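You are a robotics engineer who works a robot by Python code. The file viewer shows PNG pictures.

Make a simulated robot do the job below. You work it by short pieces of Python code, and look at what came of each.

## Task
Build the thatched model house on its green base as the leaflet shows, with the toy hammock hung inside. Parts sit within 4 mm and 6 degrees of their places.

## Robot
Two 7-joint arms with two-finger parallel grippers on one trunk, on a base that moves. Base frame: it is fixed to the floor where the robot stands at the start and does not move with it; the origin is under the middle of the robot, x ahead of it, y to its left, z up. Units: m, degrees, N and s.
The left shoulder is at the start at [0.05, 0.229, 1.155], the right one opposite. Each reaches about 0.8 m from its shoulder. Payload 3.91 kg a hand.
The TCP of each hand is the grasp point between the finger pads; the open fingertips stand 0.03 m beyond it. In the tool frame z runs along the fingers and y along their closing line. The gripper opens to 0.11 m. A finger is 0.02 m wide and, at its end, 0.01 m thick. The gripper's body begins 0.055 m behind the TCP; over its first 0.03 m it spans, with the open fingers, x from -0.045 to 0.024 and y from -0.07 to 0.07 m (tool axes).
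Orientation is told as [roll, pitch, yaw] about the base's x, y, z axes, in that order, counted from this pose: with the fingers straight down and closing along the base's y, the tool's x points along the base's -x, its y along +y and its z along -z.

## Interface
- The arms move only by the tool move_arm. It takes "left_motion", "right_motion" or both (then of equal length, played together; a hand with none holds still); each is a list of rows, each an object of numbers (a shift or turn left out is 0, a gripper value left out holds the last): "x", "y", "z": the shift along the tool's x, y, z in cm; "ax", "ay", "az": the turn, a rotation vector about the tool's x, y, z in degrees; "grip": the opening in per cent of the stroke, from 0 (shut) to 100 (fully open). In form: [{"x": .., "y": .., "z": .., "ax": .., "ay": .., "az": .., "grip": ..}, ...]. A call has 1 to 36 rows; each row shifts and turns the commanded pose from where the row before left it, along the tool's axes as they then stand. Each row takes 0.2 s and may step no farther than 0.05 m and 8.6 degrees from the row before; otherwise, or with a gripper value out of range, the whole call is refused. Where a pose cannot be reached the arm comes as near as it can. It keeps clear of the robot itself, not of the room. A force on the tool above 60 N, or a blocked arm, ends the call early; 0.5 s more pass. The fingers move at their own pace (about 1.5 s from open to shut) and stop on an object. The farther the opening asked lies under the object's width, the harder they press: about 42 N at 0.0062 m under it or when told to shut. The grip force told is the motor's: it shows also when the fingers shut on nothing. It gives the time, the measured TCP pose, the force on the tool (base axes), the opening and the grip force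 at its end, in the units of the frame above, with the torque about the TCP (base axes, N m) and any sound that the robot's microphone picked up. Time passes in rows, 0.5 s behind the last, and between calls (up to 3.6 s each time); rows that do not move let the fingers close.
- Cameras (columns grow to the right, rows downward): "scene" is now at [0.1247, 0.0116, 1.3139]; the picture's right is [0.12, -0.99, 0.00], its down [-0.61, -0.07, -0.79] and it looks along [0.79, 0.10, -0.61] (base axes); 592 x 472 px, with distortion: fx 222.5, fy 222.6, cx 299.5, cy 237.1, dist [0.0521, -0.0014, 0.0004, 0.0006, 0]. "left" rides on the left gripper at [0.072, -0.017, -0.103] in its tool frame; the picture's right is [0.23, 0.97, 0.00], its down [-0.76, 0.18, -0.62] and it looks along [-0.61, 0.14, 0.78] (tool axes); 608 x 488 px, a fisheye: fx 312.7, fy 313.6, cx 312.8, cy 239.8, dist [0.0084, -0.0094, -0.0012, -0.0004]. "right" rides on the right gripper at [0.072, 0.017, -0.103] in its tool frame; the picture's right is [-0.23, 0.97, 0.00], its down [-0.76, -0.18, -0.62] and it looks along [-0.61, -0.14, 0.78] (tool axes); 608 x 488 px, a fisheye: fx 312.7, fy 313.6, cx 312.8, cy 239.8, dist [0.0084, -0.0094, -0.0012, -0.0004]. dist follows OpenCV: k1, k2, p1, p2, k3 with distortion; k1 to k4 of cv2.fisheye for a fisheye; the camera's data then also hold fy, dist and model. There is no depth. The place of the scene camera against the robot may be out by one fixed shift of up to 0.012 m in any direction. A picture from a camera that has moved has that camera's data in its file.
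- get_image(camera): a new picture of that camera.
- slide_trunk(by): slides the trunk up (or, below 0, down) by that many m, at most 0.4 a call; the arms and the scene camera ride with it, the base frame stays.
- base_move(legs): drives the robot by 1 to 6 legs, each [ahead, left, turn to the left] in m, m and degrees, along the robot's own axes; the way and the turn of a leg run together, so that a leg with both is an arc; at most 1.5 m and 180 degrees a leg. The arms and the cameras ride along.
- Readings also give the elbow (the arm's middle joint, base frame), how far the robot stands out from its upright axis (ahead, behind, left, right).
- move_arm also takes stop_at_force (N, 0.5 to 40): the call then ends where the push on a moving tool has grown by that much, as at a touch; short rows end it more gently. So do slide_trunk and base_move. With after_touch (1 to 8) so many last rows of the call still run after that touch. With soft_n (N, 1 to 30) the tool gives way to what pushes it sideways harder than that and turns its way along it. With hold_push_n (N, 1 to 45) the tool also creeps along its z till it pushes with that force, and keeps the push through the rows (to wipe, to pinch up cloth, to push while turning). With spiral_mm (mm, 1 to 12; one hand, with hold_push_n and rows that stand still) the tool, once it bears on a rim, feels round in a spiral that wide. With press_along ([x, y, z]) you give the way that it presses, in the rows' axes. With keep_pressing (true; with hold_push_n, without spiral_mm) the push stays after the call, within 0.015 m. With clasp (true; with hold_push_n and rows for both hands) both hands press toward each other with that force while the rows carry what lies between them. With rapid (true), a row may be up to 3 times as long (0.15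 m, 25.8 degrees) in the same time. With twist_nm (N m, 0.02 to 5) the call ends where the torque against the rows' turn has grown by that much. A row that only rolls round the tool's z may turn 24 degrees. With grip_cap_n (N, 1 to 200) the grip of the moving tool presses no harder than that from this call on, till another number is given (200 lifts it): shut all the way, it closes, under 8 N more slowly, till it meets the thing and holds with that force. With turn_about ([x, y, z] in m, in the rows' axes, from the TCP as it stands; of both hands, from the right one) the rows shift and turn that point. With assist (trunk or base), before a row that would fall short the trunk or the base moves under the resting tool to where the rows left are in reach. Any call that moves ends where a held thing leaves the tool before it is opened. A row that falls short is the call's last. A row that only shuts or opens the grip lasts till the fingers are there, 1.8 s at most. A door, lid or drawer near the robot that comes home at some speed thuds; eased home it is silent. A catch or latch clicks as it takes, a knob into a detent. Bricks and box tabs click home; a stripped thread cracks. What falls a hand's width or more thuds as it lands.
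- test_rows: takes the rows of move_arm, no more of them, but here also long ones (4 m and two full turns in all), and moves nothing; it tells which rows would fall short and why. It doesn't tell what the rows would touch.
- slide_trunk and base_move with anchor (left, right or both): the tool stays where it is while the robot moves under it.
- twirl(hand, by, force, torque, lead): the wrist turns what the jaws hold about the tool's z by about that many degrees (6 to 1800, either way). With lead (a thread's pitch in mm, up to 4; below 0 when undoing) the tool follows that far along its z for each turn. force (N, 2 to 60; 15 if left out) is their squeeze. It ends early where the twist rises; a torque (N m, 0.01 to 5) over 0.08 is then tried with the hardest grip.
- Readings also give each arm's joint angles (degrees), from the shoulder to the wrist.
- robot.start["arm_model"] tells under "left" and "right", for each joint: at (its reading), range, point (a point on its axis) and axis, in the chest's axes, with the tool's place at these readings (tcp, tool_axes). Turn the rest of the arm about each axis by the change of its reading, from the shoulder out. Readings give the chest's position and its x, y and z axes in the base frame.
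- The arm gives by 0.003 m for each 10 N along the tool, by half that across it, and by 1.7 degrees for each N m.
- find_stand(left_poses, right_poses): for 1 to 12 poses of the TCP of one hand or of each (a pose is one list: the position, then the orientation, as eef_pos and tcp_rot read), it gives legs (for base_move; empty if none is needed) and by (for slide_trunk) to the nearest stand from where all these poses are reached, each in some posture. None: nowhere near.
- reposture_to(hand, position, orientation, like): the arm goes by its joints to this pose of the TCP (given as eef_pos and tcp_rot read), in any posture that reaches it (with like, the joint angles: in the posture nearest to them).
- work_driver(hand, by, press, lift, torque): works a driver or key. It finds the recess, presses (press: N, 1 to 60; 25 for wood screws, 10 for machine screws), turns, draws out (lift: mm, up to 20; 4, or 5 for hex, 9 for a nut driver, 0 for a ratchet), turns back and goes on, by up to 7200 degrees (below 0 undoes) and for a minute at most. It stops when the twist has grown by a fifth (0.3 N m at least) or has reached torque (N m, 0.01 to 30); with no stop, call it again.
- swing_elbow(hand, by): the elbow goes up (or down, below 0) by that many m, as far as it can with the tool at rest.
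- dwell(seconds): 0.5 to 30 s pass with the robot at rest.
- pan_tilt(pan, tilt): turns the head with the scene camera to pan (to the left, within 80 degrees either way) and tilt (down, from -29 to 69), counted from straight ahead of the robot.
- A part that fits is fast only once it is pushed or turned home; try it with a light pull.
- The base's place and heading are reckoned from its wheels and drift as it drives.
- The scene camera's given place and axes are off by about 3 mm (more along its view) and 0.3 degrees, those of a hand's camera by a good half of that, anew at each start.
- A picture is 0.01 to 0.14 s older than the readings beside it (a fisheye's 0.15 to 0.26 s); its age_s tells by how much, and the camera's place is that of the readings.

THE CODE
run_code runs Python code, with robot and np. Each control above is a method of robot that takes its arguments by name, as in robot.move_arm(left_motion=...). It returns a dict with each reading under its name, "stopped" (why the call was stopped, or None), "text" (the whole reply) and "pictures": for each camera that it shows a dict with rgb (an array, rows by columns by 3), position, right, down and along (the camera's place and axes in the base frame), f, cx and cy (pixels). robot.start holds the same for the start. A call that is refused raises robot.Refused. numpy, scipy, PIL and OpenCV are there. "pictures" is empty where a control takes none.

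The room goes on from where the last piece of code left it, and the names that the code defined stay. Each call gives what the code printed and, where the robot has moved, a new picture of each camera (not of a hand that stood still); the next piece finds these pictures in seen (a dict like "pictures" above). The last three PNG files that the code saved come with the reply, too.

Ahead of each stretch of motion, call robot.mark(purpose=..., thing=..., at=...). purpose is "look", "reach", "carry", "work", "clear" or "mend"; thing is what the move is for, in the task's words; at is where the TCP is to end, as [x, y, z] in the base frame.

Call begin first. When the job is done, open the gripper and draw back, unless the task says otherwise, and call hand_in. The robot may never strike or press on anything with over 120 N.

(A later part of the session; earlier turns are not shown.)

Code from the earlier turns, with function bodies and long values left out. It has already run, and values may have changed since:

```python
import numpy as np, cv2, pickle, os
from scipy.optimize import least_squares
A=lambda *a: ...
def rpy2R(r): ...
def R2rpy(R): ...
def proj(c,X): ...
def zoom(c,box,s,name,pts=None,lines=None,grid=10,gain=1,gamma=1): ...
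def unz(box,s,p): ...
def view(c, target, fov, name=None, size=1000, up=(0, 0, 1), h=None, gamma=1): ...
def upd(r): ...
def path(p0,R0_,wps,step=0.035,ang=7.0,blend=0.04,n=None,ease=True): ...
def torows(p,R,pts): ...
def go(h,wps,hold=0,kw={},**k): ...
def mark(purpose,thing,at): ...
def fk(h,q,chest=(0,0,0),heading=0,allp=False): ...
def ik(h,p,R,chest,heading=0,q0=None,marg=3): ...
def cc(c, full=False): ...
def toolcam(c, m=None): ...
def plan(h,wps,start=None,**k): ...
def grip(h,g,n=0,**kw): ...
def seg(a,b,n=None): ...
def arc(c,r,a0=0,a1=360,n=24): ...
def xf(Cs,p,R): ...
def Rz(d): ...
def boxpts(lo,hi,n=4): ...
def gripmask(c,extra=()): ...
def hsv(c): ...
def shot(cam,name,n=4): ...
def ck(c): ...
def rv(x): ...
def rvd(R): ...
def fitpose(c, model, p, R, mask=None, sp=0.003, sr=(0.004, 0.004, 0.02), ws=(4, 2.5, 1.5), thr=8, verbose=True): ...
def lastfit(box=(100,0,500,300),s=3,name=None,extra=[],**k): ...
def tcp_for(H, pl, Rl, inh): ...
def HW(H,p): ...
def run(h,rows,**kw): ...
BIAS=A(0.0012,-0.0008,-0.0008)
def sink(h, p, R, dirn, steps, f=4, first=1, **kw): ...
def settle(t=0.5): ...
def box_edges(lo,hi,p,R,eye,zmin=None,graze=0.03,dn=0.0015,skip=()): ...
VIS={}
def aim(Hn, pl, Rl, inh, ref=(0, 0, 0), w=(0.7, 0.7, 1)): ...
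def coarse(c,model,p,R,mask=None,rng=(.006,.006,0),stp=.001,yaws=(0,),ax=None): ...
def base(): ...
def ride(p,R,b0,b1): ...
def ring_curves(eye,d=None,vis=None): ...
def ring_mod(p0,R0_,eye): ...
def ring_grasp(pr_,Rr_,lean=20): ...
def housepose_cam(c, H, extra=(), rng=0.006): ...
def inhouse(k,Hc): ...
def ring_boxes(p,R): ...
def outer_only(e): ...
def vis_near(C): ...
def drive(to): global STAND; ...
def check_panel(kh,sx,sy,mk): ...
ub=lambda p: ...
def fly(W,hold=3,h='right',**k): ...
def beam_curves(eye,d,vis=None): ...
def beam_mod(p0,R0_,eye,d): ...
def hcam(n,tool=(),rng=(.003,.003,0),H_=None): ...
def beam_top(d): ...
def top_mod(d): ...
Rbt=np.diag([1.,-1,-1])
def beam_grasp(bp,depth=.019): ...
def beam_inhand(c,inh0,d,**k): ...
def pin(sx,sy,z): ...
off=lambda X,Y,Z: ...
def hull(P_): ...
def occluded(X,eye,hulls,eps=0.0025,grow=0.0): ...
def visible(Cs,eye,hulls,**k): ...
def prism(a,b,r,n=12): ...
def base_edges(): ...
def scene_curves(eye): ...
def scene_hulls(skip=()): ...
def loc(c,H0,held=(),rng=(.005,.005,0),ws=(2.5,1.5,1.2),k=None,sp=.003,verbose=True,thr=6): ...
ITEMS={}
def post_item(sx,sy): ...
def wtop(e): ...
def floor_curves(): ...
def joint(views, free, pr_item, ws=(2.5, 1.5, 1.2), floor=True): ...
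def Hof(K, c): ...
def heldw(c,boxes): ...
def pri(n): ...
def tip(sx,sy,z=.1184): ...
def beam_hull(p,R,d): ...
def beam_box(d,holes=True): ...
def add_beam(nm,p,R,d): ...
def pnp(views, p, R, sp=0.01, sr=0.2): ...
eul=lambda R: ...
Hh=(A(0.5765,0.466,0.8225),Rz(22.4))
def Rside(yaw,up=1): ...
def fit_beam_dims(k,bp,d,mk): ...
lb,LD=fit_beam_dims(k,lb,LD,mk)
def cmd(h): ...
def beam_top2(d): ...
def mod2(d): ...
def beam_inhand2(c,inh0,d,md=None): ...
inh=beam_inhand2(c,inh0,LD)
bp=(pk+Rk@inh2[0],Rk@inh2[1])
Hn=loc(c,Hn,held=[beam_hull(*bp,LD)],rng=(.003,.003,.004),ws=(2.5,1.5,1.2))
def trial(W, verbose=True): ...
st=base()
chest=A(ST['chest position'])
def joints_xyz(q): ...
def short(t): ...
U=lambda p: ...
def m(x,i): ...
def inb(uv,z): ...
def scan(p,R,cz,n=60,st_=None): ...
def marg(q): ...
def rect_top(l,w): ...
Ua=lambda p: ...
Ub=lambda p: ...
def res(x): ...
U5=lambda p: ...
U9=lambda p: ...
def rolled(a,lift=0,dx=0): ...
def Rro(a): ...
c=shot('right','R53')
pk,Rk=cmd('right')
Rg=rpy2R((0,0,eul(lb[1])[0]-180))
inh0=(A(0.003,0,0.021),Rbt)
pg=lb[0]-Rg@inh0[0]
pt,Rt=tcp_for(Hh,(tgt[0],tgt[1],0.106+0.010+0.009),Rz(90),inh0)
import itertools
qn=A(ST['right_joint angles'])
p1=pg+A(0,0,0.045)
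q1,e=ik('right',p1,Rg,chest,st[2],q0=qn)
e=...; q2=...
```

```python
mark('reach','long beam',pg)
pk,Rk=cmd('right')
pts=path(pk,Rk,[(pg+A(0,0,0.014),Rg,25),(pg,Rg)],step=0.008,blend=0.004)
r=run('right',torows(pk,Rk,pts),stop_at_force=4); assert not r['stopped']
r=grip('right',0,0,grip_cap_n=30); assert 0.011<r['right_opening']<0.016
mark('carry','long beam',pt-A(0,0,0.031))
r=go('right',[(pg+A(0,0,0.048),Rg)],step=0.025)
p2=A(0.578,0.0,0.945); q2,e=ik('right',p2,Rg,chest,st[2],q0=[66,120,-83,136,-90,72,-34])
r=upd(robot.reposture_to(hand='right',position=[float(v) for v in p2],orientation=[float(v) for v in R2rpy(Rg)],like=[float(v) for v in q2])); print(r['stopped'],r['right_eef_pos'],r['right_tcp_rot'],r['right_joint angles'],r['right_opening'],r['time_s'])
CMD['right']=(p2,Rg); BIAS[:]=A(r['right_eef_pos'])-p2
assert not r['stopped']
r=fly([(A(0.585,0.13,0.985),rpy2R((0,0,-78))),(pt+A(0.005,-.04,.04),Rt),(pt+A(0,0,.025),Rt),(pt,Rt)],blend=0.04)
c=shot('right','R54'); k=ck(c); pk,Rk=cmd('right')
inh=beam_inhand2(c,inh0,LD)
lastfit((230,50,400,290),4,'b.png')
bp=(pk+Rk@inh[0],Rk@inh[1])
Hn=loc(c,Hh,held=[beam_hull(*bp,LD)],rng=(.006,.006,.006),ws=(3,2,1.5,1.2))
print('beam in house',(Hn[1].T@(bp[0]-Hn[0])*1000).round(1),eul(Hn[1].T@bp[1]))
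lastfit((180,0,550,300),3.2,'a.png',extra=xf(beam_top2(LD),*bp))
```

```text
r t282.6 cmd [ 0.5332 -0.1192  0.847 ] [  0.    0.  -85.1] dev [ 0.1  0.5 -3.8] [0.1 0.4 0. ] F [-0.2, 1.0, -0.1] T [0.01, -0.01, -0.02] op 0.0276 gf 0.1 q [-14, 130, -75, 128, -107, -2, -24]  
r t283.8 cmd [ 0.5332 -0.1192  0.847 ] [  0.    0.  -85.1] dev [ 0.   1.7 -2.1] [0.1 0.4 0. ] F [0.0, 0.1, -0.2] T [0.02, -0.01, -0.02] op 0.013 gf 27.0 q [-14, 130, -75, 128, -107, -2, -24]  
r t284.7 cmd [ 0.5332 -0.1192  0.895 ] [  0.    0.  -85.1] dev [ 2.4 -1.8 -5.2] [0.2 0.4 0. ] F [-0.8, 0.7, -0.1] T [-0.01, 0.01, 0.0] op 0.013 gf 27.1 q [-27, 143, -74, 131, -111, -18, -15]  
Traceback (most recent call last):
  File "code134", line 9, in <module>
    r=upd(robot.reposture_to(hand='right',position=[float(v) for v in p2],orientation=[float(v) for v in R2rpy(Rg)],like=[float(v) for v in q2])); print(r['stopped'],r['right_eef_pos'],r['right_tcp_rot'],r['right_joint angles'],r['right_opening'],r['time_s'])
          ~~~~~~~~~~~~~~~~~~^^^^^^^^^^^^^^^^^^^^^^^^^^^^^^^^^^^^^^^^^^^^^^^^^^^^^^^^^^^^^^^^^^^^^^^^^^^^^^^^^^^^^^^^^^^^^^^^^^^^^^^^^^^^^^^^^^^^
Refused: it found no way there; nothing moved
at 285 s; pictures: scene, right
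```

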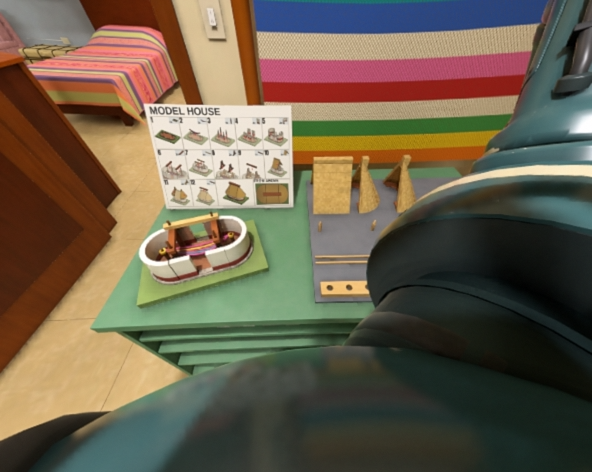

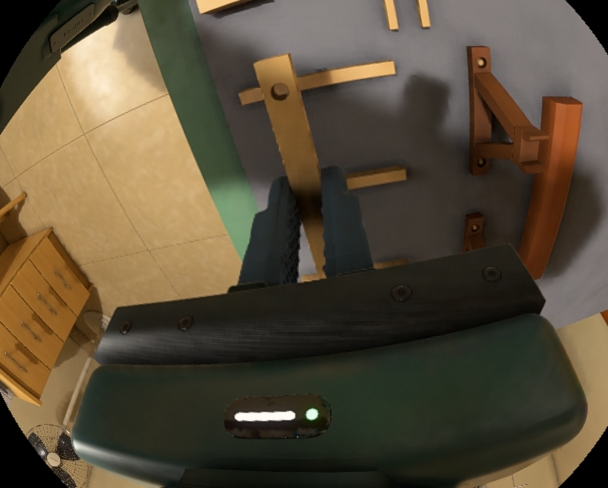

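```python
pk,Rk=cmd('right'); good=[]
for dz in (0.06,0.09,0.12):
  D=A(0,0,-dz)
  for x2,z2 in itertools.product((0.52,0.55,0.58),(0.90,0.94)):
    W=[(A(x2,0.0,z2)+D,Rg),(A(max(x2,0.55),0.15,z2+0.02)+D,rpy2R((0,0,-78))),(A(0.555,0.27,0.99)+D,Rt),(pt+A(0,0,.025)+D,Rt),(pt-A(0,0,.032)+D,Rt)]
    t_=trial(W,False)['text']; print(dz,x2,z2,short(t_)[:90])
```

```text
0.06 0.52 0.9 every row is in reach
0.06 0.52 0.94 row 4, 5 (row 4: joint 1, 2 at its end (1 is at the shoulder); short by 0.071 m and 0.0 de
0.06 0.55 0.9 row 4, 5 (row 4: joint 1, 2 at its end (1 is at the shoulder); short by 0.071 m and 0.0 de
0.06 0.55 0.94 row 4, 5 (row 4: joint 1, 2 at its end (1 is at the shoulder); short by 0.071 m and 0.0 de
0.06 0.58 0.9 row 4, 5 (row 4: joint 1, 2 at its end (1 is at the shoulder); short by 0.071 m and 0.0 de
0.06 0.58 0.94 row 2, 3, 4, 5 (row 2: joint 2, 5 at its end (1 is at the shoulder); short by 0.141 m and 
0.09 0.52 0.9 every row is in reach
0.09 0.52 0.94 every row is in reach
0.09 0.55 0.9 every row is in reach
0.09 0.55 0.94 row 4, 5 (row 4: joint 1, 2 at its end (1 is at the shoulder); short by 0.088 m and 0.0 de
0.09 0.58 0.9 row 4, 5 (row 4: joint 1, 2 at its end (1 is at the shoulder); short by 0.087 m and 0.0 de
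0.09 0.58 0.94 row 4, 5 (row 4: joint 1, 2 at its end (1 is at the shoulder); short by 0.089 m and 0.0 de
0.12 0.52 0.9 every row is in reach
0.12 0.52 0.94 every row is in reach
0.12 0.55 0.9 every row is in reach
0.12 0.55 0.94 every row is in reach
0.12 0.58 0.9 every row is in reach
0.12 0.58 0.94 row 4, 5 (row 4: joint 1, 2 at its end (1 is at the shoulder); short by 0.111 m and 0.0 de
at 285 s; pictures: scene
```

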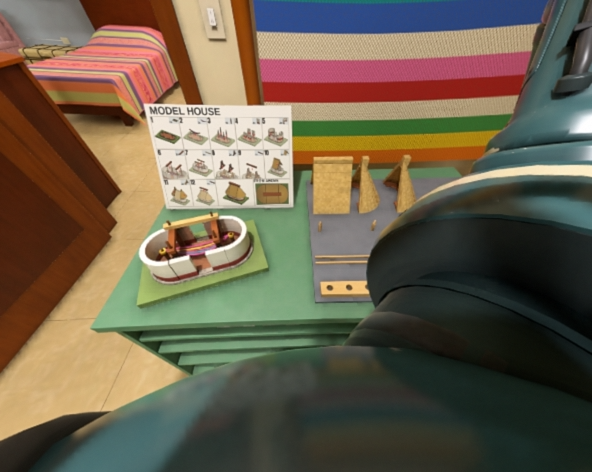

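```python
dz=0.10; D=A(0,0,-dz); best=None
for z2 in (0.975,0.96,0.945,0.93):
  for x2 in (0.52,0.51,0.53):
    W=[(A(x2,0.0,z2),Rg),(A(0.545,0.15,z2+0.005),rpy2R((0,0,-78))),(A(0.548,0.30,0.995),Rt),(pt+A(0,-.02,.03),Rt),(pt,Rt)]
    rows=plan('right',[(w[0]+D,w[1]) for w in W],step=0.042,blend=0.04)
    t_=robot.test_rows(right_motion=rows+[{'z':3.2}])['text']; print(z2,x2,len(rows),short(t_)[:80])
    if t_.startswith('every') and best is None: best=W
  if best: break
assert best
r=upd(robot.slide_trunk(by=dz)); print(r['stopped'],r['right_eef_pos'],r['chest position'],r['right_joint angles'])
CMD['right']=(pk+A(0,0,dz),Rk)
r=fly(best,blend=0.04)
c=shot('right','R54'); k=ck(c); pk,Rk=cmd('right')
inh=beam_inhand2(c,inh0,LD)
lastfit((230,50,400,290),4,'b.png')
bp=(pk+Rk@inh[0],Rk@inh[1])
Hn=loc(c,Hh,held=[beam_hull(*bp,LD)],rng=(.007,.007,.008),ws=(3,2,1.5,1.2))
print('beam in house',(Hn[1].T@(bp[0]-Hn[0])*1000).round(1),eul(Hn[1].T@bp[1]))
lastfit((180,0,550,300),3.2,'a.png',extra=xf(beam_top2(LD),*bp))
```

```text
0.975 0.52 16 row 13, 14, 15, 16, 17 (row 13: joint 1, 2 at its end (1 is at the shoulder); sh
0.975 0.51 16 every row is in reach
0.975 0.53 16 row 13, 14, 15, 16, 17 (row 13: joint 1, 2 at its end (1 is at the shoulder); sh
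None [0.5359, -0.1203, 0.9904] [0.1163, 0.174, 1.2573] [-27.5, 142.6, -74.0, 131.0, -111.1, -18.4, -15.1]
r t290.6 cmd [0.5462 0.4504 0.9685] [  0.    0.  -67.6] dev [-0.1 -0.3 -4.2] [ 0.5  0.3 -0.1] F [0.1, 1.3, -0.2] T [0.01, -0.04, 0.0] op 0.013 gf 27.1 q [62, 24, -68, 85, -116, 96, -13]  
efit n [67] med|r| [0.16] inl [64]
  shift mm [ 0.3  -0.25  0.08] turn [-0.01 -0.01  0.03] sd [0.1  0.11 0.57] [0.29 0.45 0.11]
  in hand [ 3.3  -0.25 21.08] [-0.01 -0.01  0.03]
  coarse [ 3. -1.  6.] 0 1.97
efit n [297] med|r| [0.16] inl [281]
  shift mm [ 0.55 -0.42 -0.89] turn [-0.37 -0.18  0.05] sd [0.05 0.08 0.08] [0.06 0.04 0.03]
  house [0.58   0.4646 0.8276] [-0.41 -0.11 22.45]
beam in house [-36.9   2.3 119.8] [89.9 -0.4  0. ]
at 291 s; pictures: scene, right, left, b.png, a.png
```

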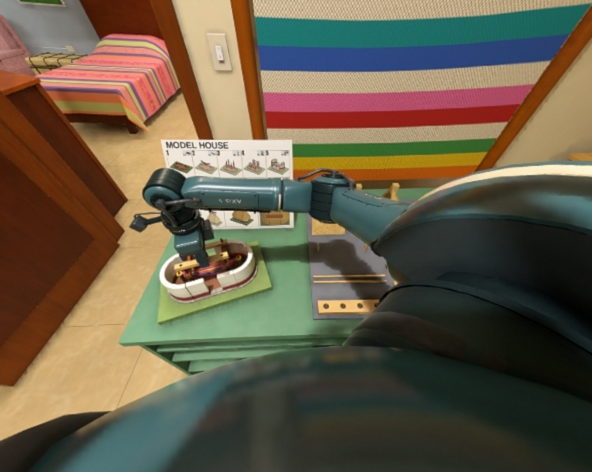

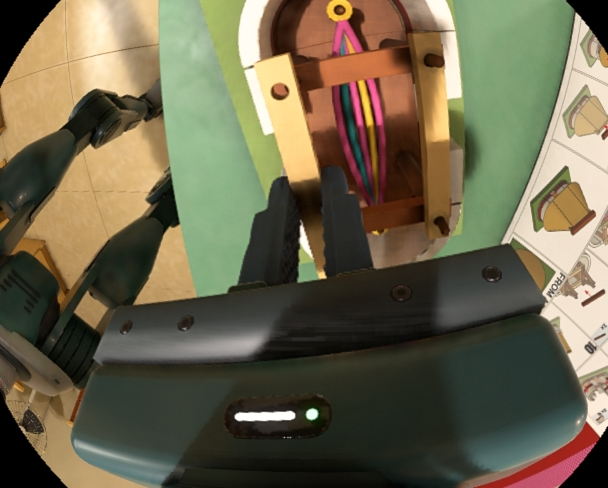

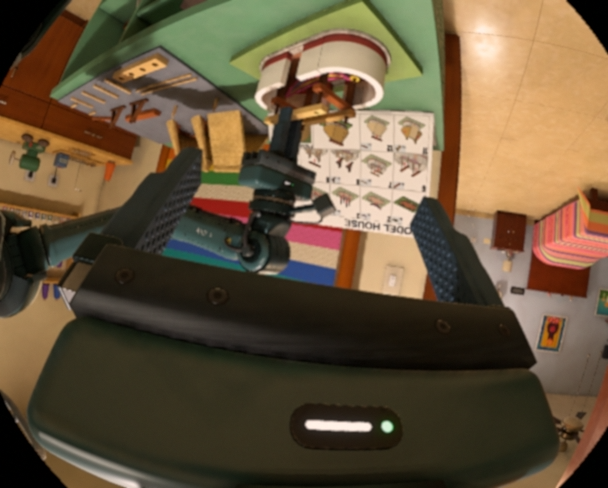

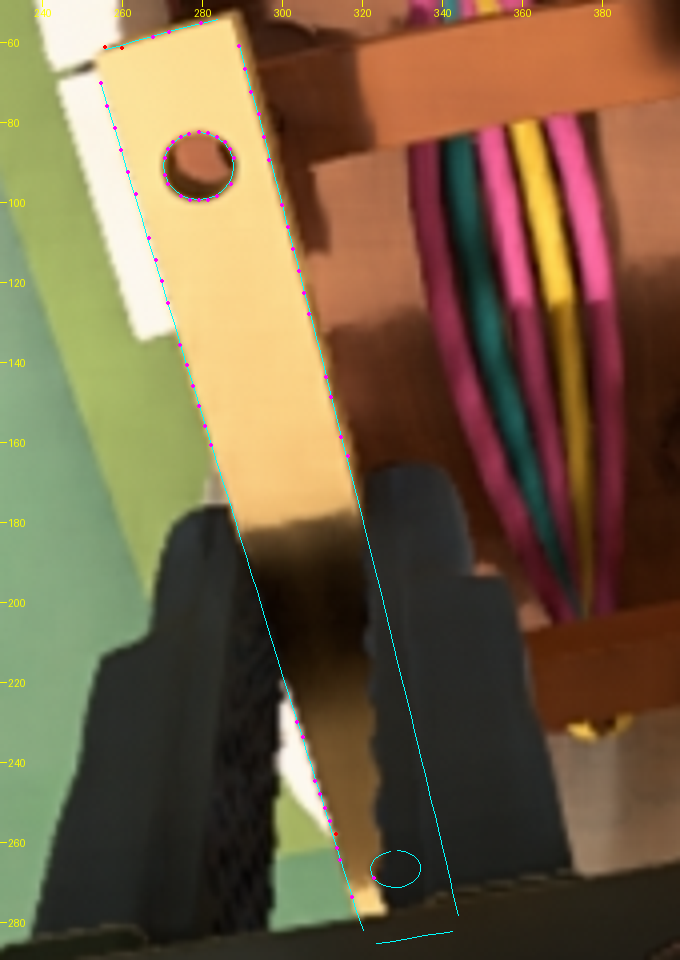

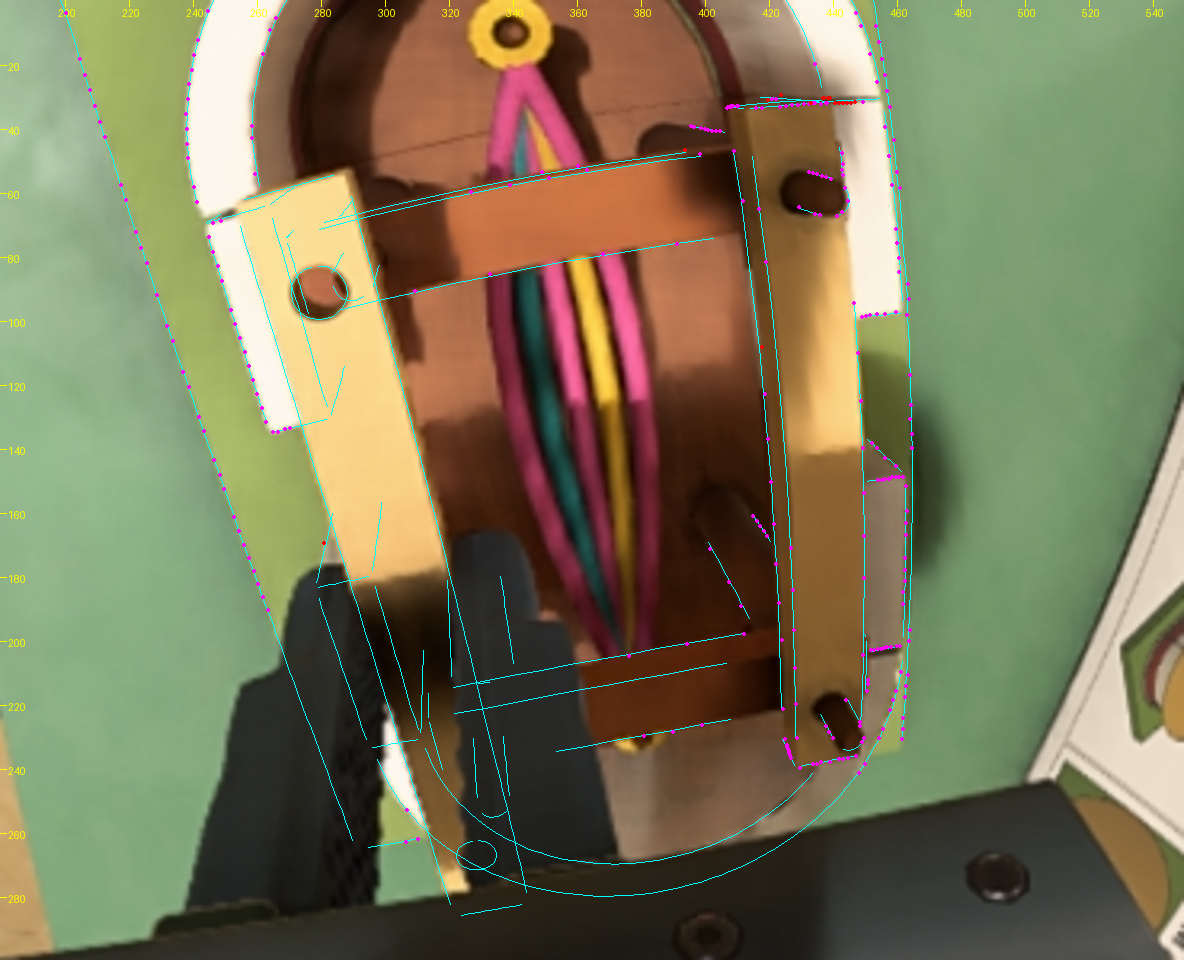

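```python
TG=(-0.0340,0.0001,0.0838+0.010)
pn,Rn,dn,gap=aim(Hn,TG,Rz(90),inh,ref=(0,0,-0.010))
r=sink('right',pn,Rn,dn,[0.3,0.5,0,0,0],f=3,first=2)
c=shot('right','R55'); k=ck(c); pk,Rk=cmd('right'); bp=(pk+Rk@inh[0],Rk@inh[1])
Hn=loc(c,Hn,held=[beam_hull(*bp,LD)],rng=(.003,.003,.004),ws=(2.5,1.5,1.2))
print('beam in house',(Hn[1].T@(bp[0]-Hn[0])*1000).round(1),eul(Hn[1].T@bp[1]))
pn,Rn,dn,gap=aim(Hn,TG,Rz(90),inh,ref=(0,0,-0.010))
assert np.linalg.norm(pn-pk)<0.0022
r=sink('right',pn,Rn,dn,[0.8,1.5,1.5,2,3,4,4,4,2,1.5,1.5,1.5,1.5,1.5],f=3.5,first=1)
settle()
c=shot('right','R56'); k=ck(c); pk,Rk=cmd('right')
inh2=beam_inhand2(c,inh,LD); bp=(pk+Rk@inh2[0],Rk@inh2[1])
Hn=loc(c,Hn,held=[beam_hull(*bp,LD)],rng=(.003,.003,.004),ws=(2.5,1.5,1.2))
print('beam in house',(Hn[1].T@(bp[0]-Hn[0])*1000).round(1),eul(Hn[1].T@bp[1])); print(ST['right_force'])
zoom(k,(230,20,500,300),3.6,'b.png',grid=20,gamma=.8)
cl=shot('left','L56'); v=view(cc(cl),HW(Hn,(0,0,.07)),34,'a.png',size=1000,h=700)
```

```text
corr [ 3.46 -0.83  0.03] [-0.26 -0.12  0.09] ref shift (house) [ 2.88 -2.24  0.  ] gap 26.0
r t291.9 cmd [0.5497 0.4496 0.9677] [  0.   -0.3 -67.5] dev [-0.2 -0.2 -4.1] [ 0.3  0.3 -0.4] F [0.3, -0.2, 0.1] T [0.0, -0.02, -0.02] op 0.013 gf 26.4 q [62, 25, -68, 84, -116, 96, -14]  
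  coarse [-1.  1. -1.] 0 2.02
efit n [333] med|r| [0.19] inl [316]
  shift mm [ 0.09  0.39 -0.14] turn [ 0.04 -0.09  0.14] sd [0.05 0.08 0.09] [0.06 0.04 0.03]
  house [0.5791 0.466  0.8265] [-0.39 -0.2  22.59]
beam in house [-33.5  -1.5 120.2] [89.9 -0.1  0.1]
  corr [-1.11  1.28 -0.01] [-0.05 -0.1   0.14] ref shift (house) [-0.5   1.56 -0.  ] gap 26.4
  stop; left to go [ 0. -0. -4.]
r t295.4 cmd [0.5487 0.4507 0.9415] [  0.1  -0.4 -67.4] dev [ 0.7  0.4 -3.7] [ 0.3 -0.   0.1] F [0.9, 0.0, 0.7] T [0.06, 0.03, -0.02] op 0.013 gf 26.4 q [60, 24, -69, 83, -118, 93, -15] STOP stopped in row 14 (right hand): the force on the tool changed by as much as was asked; the commanded pose now  
efit n [59] med|r| [0.12] inl [59]
  shift mm [ 0.09 -0.   -0.27] turn [-0.01 -0.09  0.02] sd [0.09 0.07 0.38] [0.29 0.35 0.07]
  in hand [ 3.4  -0.25 20.81] [-0.02 -0.1   0.06]
  coarse [0. 0. 1.] 0 1.76
efit n [227] med|r| [0.19] inl [219]
  shift mm [-0.13 -0.81 -0.55] turn [-0.4   0.1  -0.13] sd [0.06 0.08 0.08] [0.06 0.05 0.04]
  house [0.579  0.4652 0.8269] [-0.77 -0.02 22.47]
beam in house [-34.    0.3  93.6] [90.1 -0.3 -0.2]
[0.4, -0.7, 0.7]
at 296 s; pictures: scene, right, b.png, a.png
```

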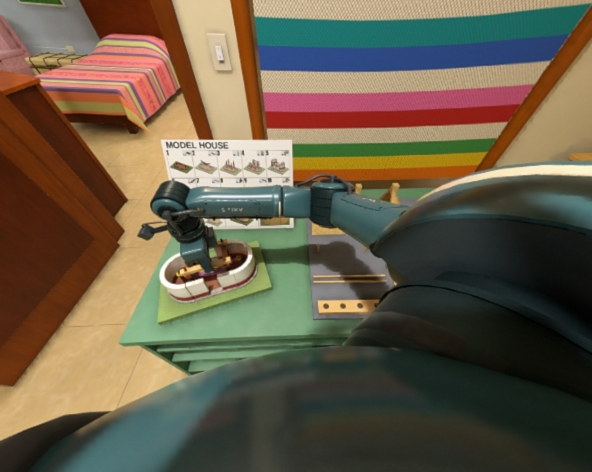

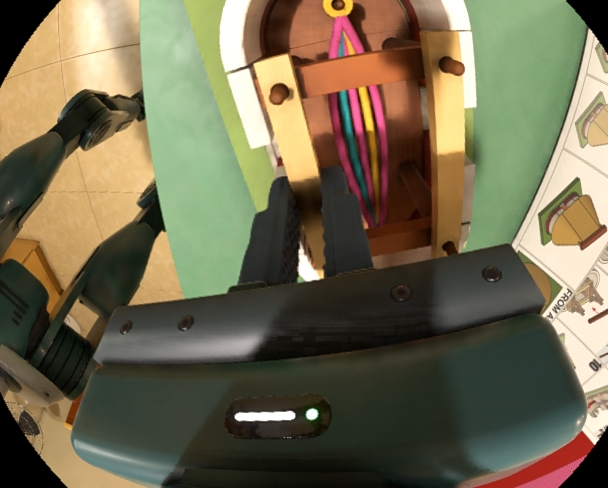

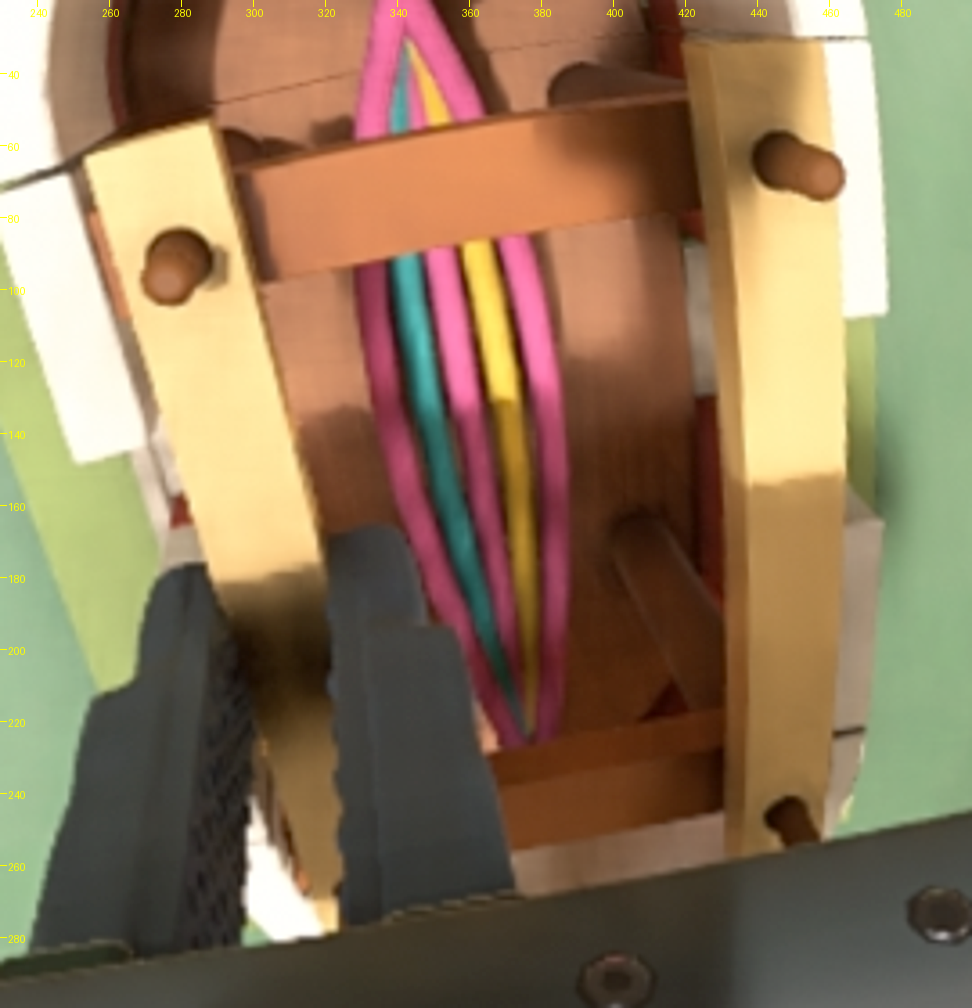

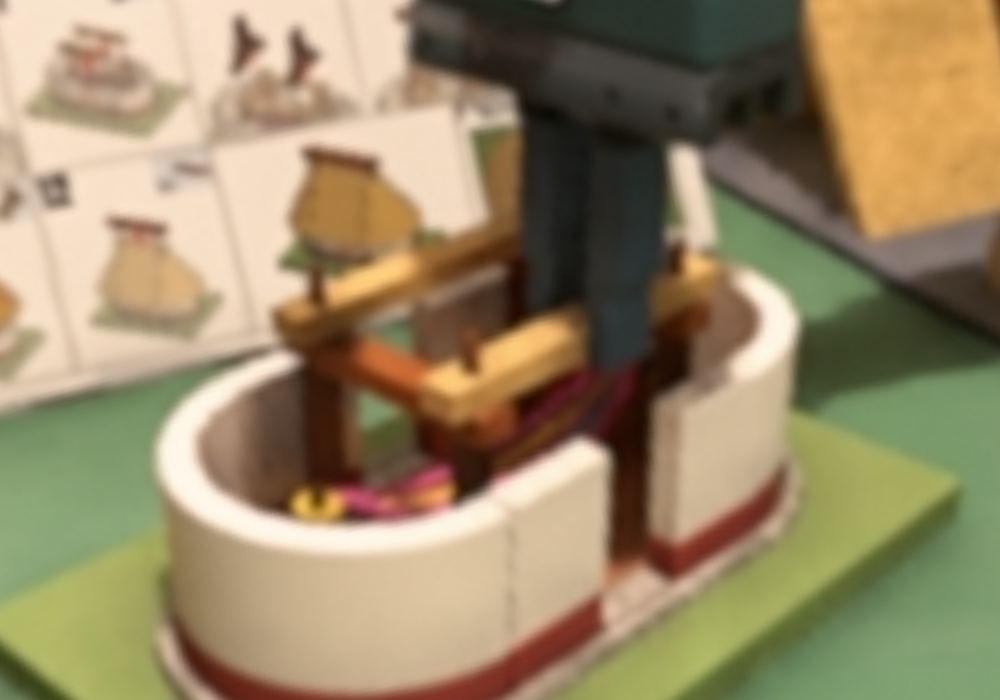

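```python
add_beam('lb-1',(-0.034,0.0002,0.0936),Rz(90),LD); ITEMS['lb1']['p'][2]=0.0936
BX={'R51':(450,50,600,240),'R52':(345,40,495,190),'R53':(460,45,610,235)}
for n,f in zip(BX,'abc'): zoom(ck(PICS[n]),BX[n],6.5,f+'.png',grid=10,gamma=.65)
```

```text
at 296 s; pictures: a.png, b.png, c.png
```

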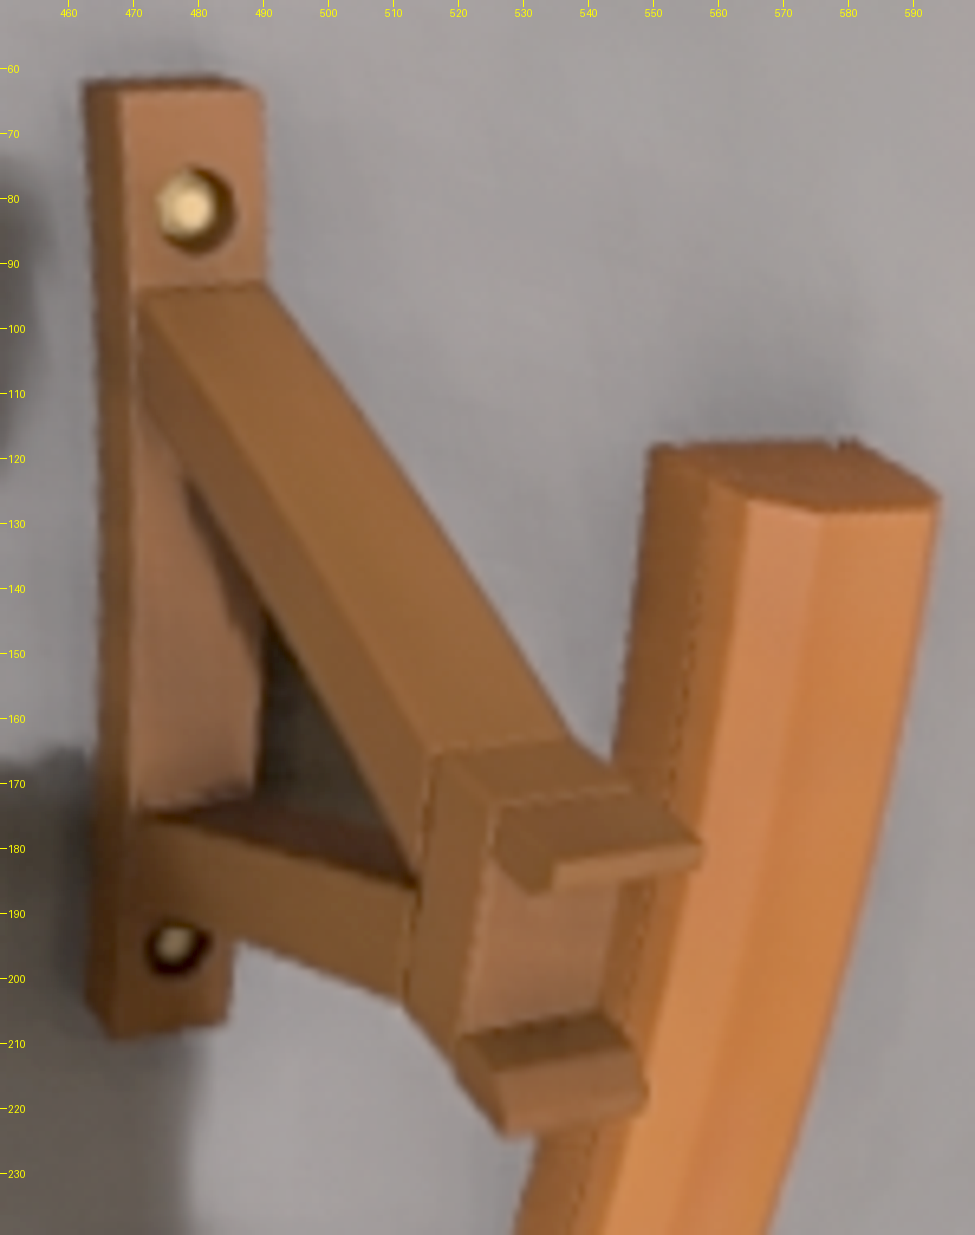

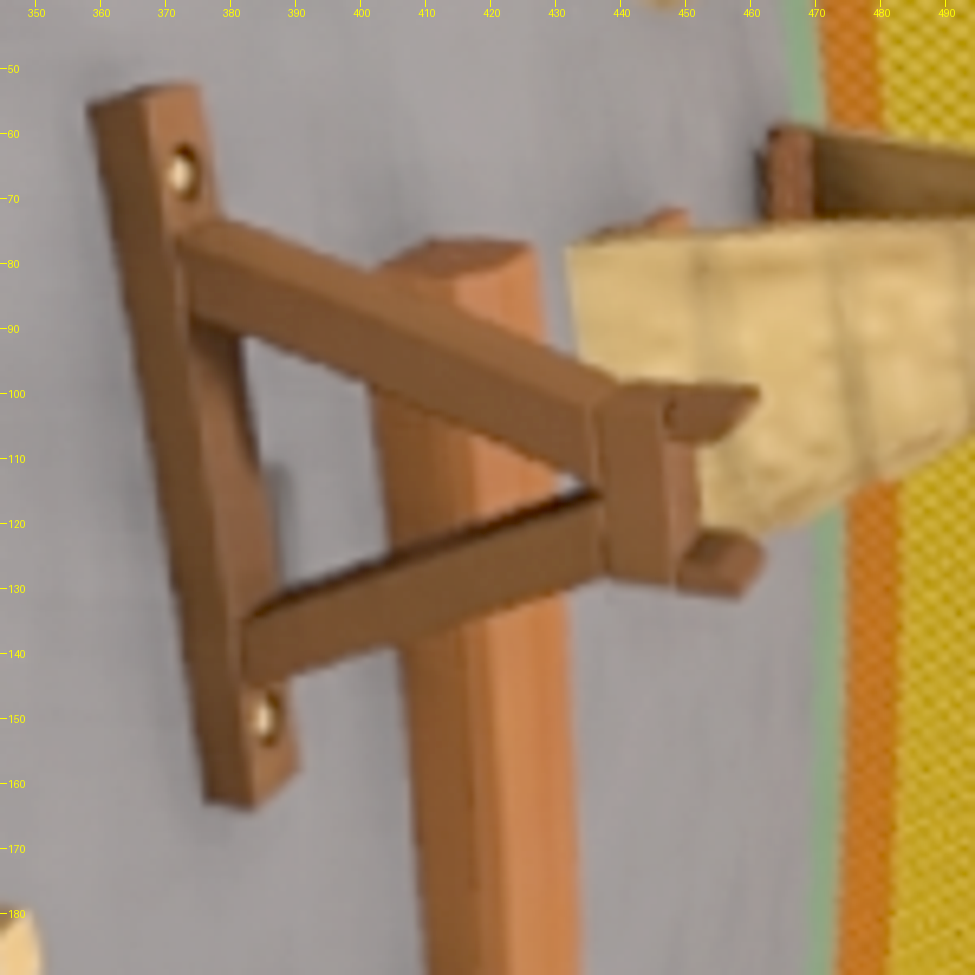

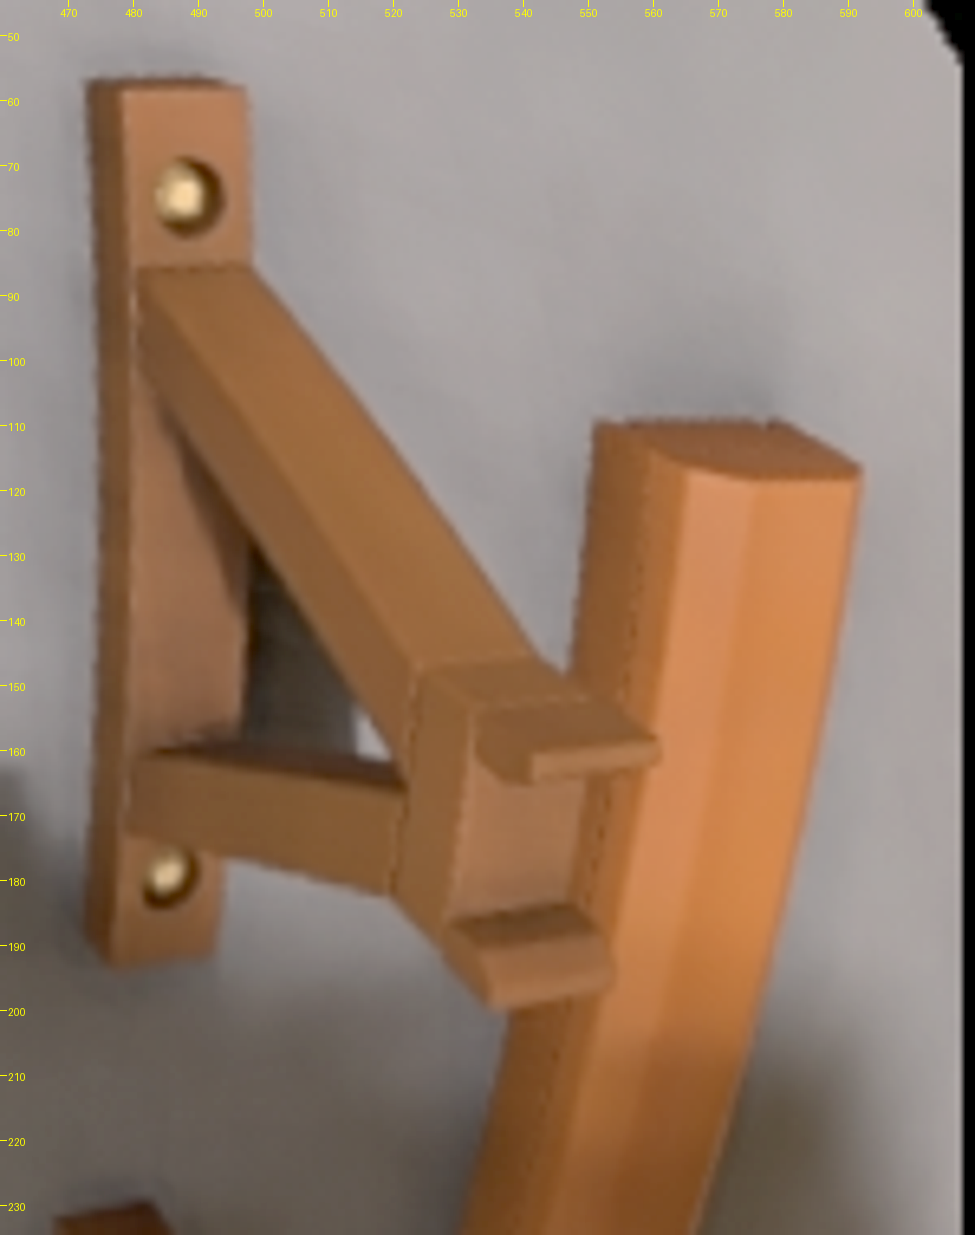

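```python
def TP(d):
    l,w,h,rf,wr,bl,zb0,zb1,pl,zp,pi,zk=d
    return dict(a=(l,w,0),b=(l,-w,0),c=(-l,w,0),d=(-l,-w,0),e=(l,w,-h),f=(-l,w,-h),h1=(.034,0,0),h2=(-.034,0,0),r1=(rf,wr,0),r2=(rf,-wr,0),
      k1=(bl,w,zb0),k2=(-bl,w,zb0),k3=(bl,w,zb1),k4=(bl,-w,zb1),k5=(-bl,w,zb1),p1=(pl,w,zp),p2=(pl,-w,zp),p3=(-pl,w,zp),p4=(-pl,-w,zp),i1=(-pi,w,zb1),i2=(-pi,-w,zb1),i3=(-pi,w,zk),i4=(-pi,-w,zk))
o51=dict(a=(122,92),b=(262,91),c=(112,1040),d=(228,1021),e=(82,80),f=(84,1000),h1=(194,210),h2=(177,946),r1=(140,289),r2=(265,282),k1=(428,750),k2=(405,1003),k3=(493,805),k4=(632,786),k5=(453,1068),p1=(552,863),p2=(703,843),p3=(505,1140),p4=(650,1107),i1=(458,1036),i2=(598,1012),i3=(496,1073),i4=(632,1046))
o52=dict(a=(146,91),b=(195,82),e=(86,104),c=(254,812),d=(299,768),f=(204,803),h1=(183,172),h2=(267,716),r1=(178,240),r2=(222,214),k1=(594,404),k2=(606,575),k5=(675,587),k3=(662,402),p2=(760,388),p3=(738,600))
vs=[(ck(PICS['R51']),{n:unz(BX['R51'],6.5,p) for n,p in o51.items()}),(ck(PICS['R52']),{n:unz(BX['R52'],6.5,p) for n,p in o52.items()})]
d0=A(45,7,8,27,6,10,50,58,10,66,7,62)*1e-3
def res(x):
    P_=TP(d0+x[:12]); o=[]
    for i,(k_,ob_) in enumerate(vs):
        q=x[12+6*i:18+6*i]; p=A(0.65,-0.101,0.816)+q[:3]; R=rv(q[3:])@Rz(94.5)
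        o.append((proj(k_,p+A([P_[n] for n in ob_])@R.T)-A(list(ob_.values()))).ravel()/.3); o.append(q[3:5]/.005)
    return np.concatenate(o)
s=least_squares(res,np.zeros(24),x_scale=.001,loss='soft_l1'); TD=d0+s.x[:12]; print((TD*1000).round(1),np.abs(s.fun).max())
for i in range(2): q=s.x[12+6*i:18+6*i]; print(A(0.65,-0.101,0.816)+q[:3],eul(rv(q[3:])@Rz(94.5)))
```

```text
[43.7  6.1  7.4 27.7  5.9  9.7 46.5 54.1  9.8 61.5  7.1 58.5] 5.014016208775729
[ 0.6451 -0.1037  0.8178] [94.2  0.2 -0.1]
[ 0.6471 -0.1029  0.8176] [94.1  0.1  0.1]
at 296 s; pictures: none, as the robot has not moved
```

```python
def truss_curves(e,d=None,n=10):
    l,w,h,rf,wr,bl,zb0,zb1,pl,zp,pi,zk=TD if d is None else d
    VIS['n']=n; I=np.eye(3); Z=np.zeros(3)
    C=box_edges((-l,-w,-h),(l,w,0),Z,I,e)+[arc((s*.034,0,0),.0035,0,345,20) for s in(-1,1)]
    C+=box_edges((-bl,-w,zb0),(bl,w,zb1),Z,I,e)
    for s in(-1,1):
        for t in(-1,1): C.append(seg((s*rf,t*wr,0),(s*(bl-.0005),t*wr,zb0),22)[1:-1])
        C.append(seg((s*pl,-w*.8,zp),(s*pl,w*.8,zp),6))
    VIS['n']=14
    return C
def truss_solids(d=None):
    l,w,h,rf,wr,bl,zb0,zb1,pl,zp,pi,zk=TD if d is None else d
    S=[boxpts((-l,-w,-h),(l,w,0)),boxpts((-bl,-w,zb0),(bl,w,zb1))]
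    for s in(-1,1):
        S.append(A([(s*x,t*wr,z) for t in(-1,1) for x,z in((rf,0),(rf-.0085,0),(bl-.0005,zb0),(.001,zb0))]))
        S.append(A([(s*x,t*w,z) for t in(-1,1) for x,z in((pl,zb1),(pi,zb1),(pi,zk),(pl,zp))]))
    return S
TH=[hull(s) for s in truss_solids()]
def truss_vis(e): return visible(truss_curves(e),e,TH,eps=0.001)
def truss_mod(p0,R0_,eye):
    C=truss_vis(R0_.T@(eye-p0)); return lambda p,R,e: xf(C,p,R)
pk,Rk=cmd('right')
mark('clear','long beam',pk+A(0,0,.05))
grip('right',24,1)
tr=(A(0.646,-0.1033,0.820),Rz(94.2)); Rg=rpy2R((0,0,-85.8)); pg=tr[0]+A(0,0,0.075); ph=pg+A(0,0,0.036)
mark('reach','truss',pg)
r=fly([(pk+A(0,0,.045),Rk),(A(0.615,0.10,0.985),rpy2R((0,0,-80)),30),(ph+A(0,0.004,0.03),Rg),(ph,Rg)],blend=0.03)
c=shot('right','R57'); k=ck(c); mk=gripmask(c)
md=truss_mod(*tr,k['position']); p0,Q0=coarse(k,md,*tr,mk,rng=(.006,.006,.005),yaws=(-1,0,1))
tr=fitpose(k,truss_mod(p0,Q0,k['position']),p0,Q0,mk,sp=.003,sr=(.005,.005,.03),ws=(3,2,1.5,1.2),thr=4); print(tr[0],eul(tr[1]))
lastfit((240,60,400,240),6,'a.png',gamma=.7)
```

```text
r t296.6 cmd [0.5487 0.4507 0.9415] [  0.1  -0.4 -67.4] dev [ 0.7  0.4 -3.8] [ 0.3 -0.   0.1] F [0.0, -0.3, 0.3] T [-0.02, 0.01, -0.02] op 0.0256 gf 0.0 q [60, 24, -69, 83, -118, 93, -15]  
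r t300.7 cmd [ 0.646  -0.1033  0.931 ] [  0.    0.  -85.8] dev [ 0.   0.2 -5.8] [0.3 0.  0.2] F [-0.6, 0.8, -1.1] T [-0.01, 0.02, 0.01] op 0.0325 gf 0.2 q [37, 113, -87, 108, -81, 40, -59]  
  coarse [1. 1. 0.] -1 3.97
efit n [132] med|r| [0.22] inl [125]
  shift mm [ 0.08  0.05 -0.11] turn [-0.15  0.44  0.64] sd [0.09 0.13 0.36] [0.1  0.12 0.17]
[ 0.6471 -0.1023  0.8199] [93.8  0.1  0.4]
at 301 s; pictures: scene, right, a.png
```

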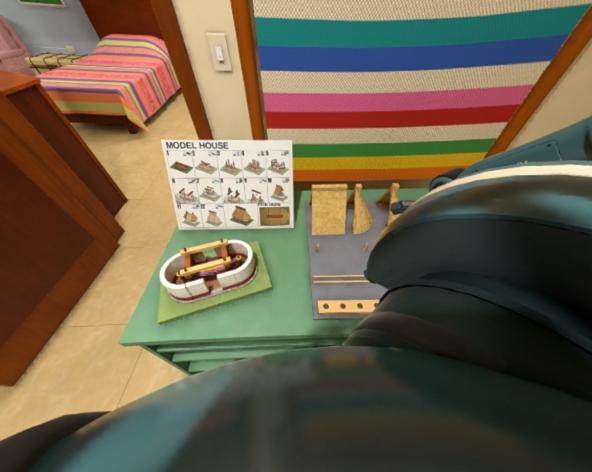

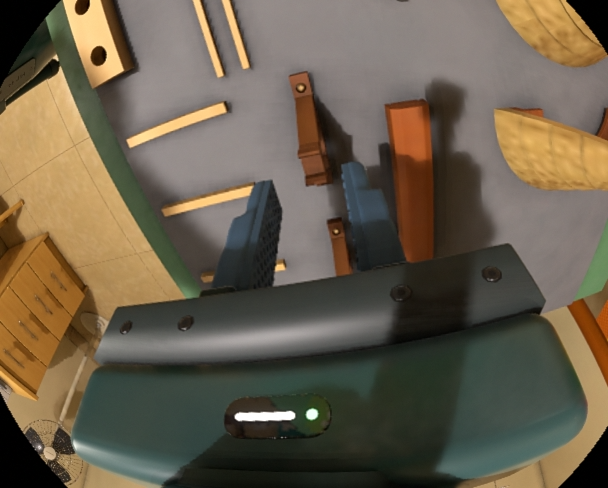

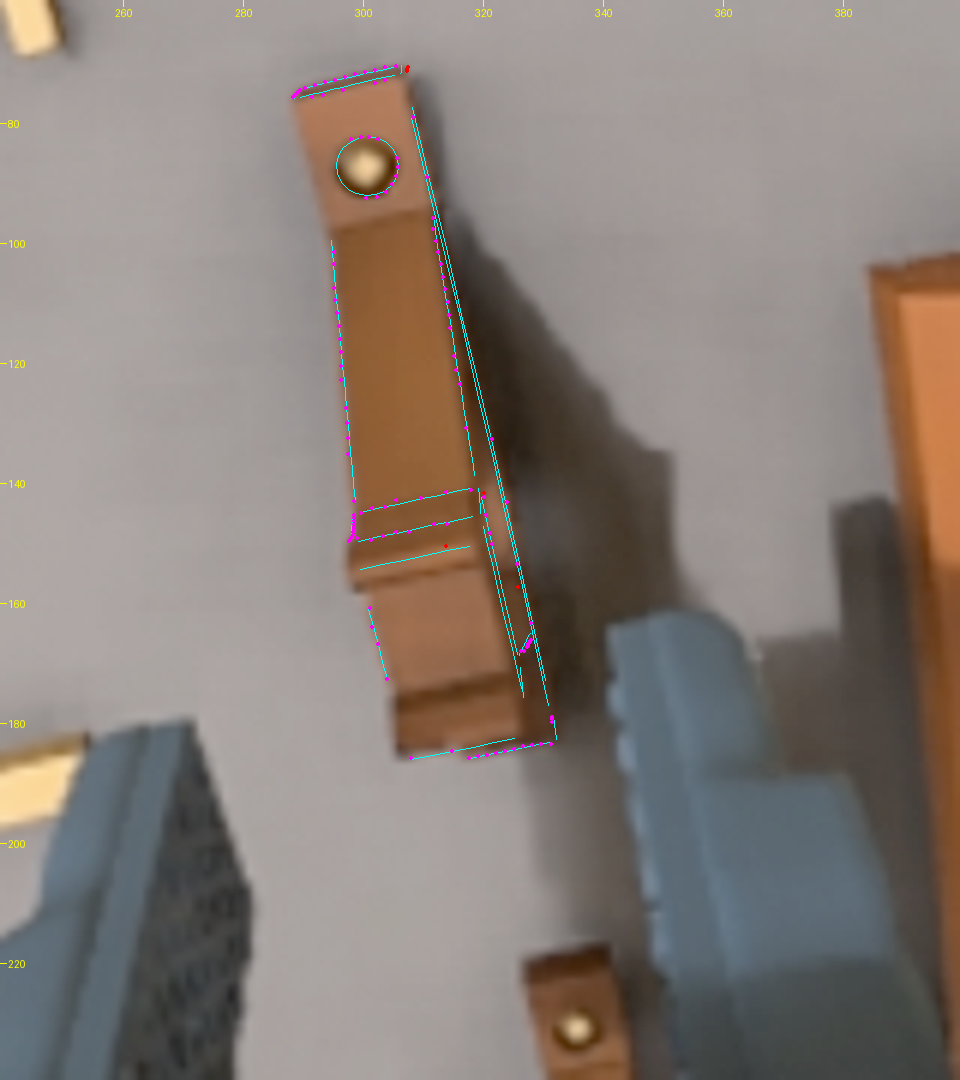

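```python
Rg=rpy2R((0,0,-86.0)); inh0=(A(0,0,0.074),Rbt); pg=tr[0]-Rg@inh0[0]
pk,Rk=cmd('right')
pts=path(pk,Rk,[(pg+A(0,0,0.022),Rg,23),(pg,Rg)],step=0.008,blend=0.004)
r=run('right',torows(pk,Rk,pts),stop_at_force=4); assert not r['stopped']
r=grip('right',0,0,grip_cap_n=30); assert 0.009<r['right_opening']<0.014
Hh=(A(0.579,0.4655,0.8265),Rz(22.45))
pt,Rt=tcp_for(Hh,(0,0.048,0.106+0.0075+0.009),Rz(0),inh0); print(pt,R2rpy(Rt))
mark('carry','truss',pt-A(0,0,0.021))
r=run('right',torows(pg,Rg,[(pg+A(0,0,z),Rg,None) for z in (.004,.010,.017)]),stop_at_force=12); assert not r['stopped']
W=[(pg+A(0,0.005,.06),Rg),(A(0.625,0.12,1.03),rpy2R((0,0,-115))),(pt+A(0.015,-.05,.03),Rt),(pt+A(0,0,.022),Rt),(pt,Rt)]
r=fly(W,blend=0.04)
c=shot('right','R58'); k=ck(c); pk,Rk=cmd('right')
def truss_inhand(c,inh0):
    t=toolcam(c); mk=gripmask(c)
    r=fitpose(t,truss_mod(*inh0,t['position']),*inh0,mk,sp=(.002,.0005,.002),sr=(.005,.01,.004),ws=(3,2,1.5,1.2),thr=4); print('  in hand',(r[0]*1000).round(2),rvd(r[1]@Rbt.T).round(2)); return r
inh=truss_inhand(c,inh0)
lastfit((260,70,360,230),6.5,'b.png',gamma=.7)
bp=(pk+Rk@inh[0],Rk@inh[1])
Hn=loc(c,Hh,held=[s@bp[1].T+bp[0] for s in truss_solids()],rng=(.006,.006,.006),ws=(3,2,1.5,1.2))
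print('truss in house',(Hn[1].T@(bp[0]-Hn[0])*1000).round(1),eul(Hn[1].T@bp[1]))
lastfit((190,20,530,260),3.4,'a.png')
```

```text
r t302.7 cmd [ 0.6471 -0.1023  0.8939] [  0.   0. -86.] dev [ 1.7 -1.2 -6.8] [ 0.4  0.1 -0.1] F [0.4, 0.0, -0.1] T [-0.04, 0.0, 0.01] op 0.0249 gf 0.0 q [35, 108, -89, 103, -83, 36, -57]  
r t303.8 cmd [ 0.6471 -0.1023  0.8939] [  0.   0. -86.] dev [ 1.4 -1.5 -6.6] [ 0.3  0.2 -0.1] F [-0.5, -0.7, -1.0] T [0.02, 0.04, 0.01] op 0.0119 gf 25.7 q [35, 108, -89, 103, -83, 36, -57]  
[0.5607 0.5099 1.023 ] [   0.      0.   -157.55]
r t304.9 cmd [ 0.6471 -0.1023  0.9109] [  0.   0. -86.] dev [ 0.8  0.9 -7.5] [ 0.3  0.1 -0.1] F [-0.1, -0.6, -0.7] T [-0.01, 0.04, 0.02] op 0.0118 gf 26.1 q [35, 110, -88, 105, -82, 38, -57]  
r t309.1 cmd [0.5607 0.5099 1.023 ] [   0.     0.  -157.5] dev [ 0.4 -1.9 -3.8] [0.2 0.3 0.2] F [-0.1, -1.0, 0.5] T [0.01, 0.01, 0.01] op 0.0118 gf 25.8 q [74, 15, -71, 68, -110, 97, 72]  
efit n [58] med|r| [0.28] inl [54]
  shift mm [-0.55 -0.31 -1.12] turn [-0.17 -0.82  0.08] sd [0.17 0.13 0.79] [0.21 0.36 0.19]
  in hand [-0.55 -0.31 72.88] [-0.17 -0.82  0.08]
  coarse [-1.  1.  0.] 0 3.75
efit n [573] med|r| [0.15] inl [551]
  shift mm [ 0.62 -0.2  -0.07] turn [-0.06 -0.26 -0.18] sd [0.06 0.04 0.07] [0.04 0.05 0.03]
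  house [0.5786 0.4663 0.8264] [-0.11 -0.24 22.27]
truss in house [ -0.2  47.1 123.8] [ 0.1  1.  -0. ]
at 309 s; pictures: scene, right, b.png, a.png
```

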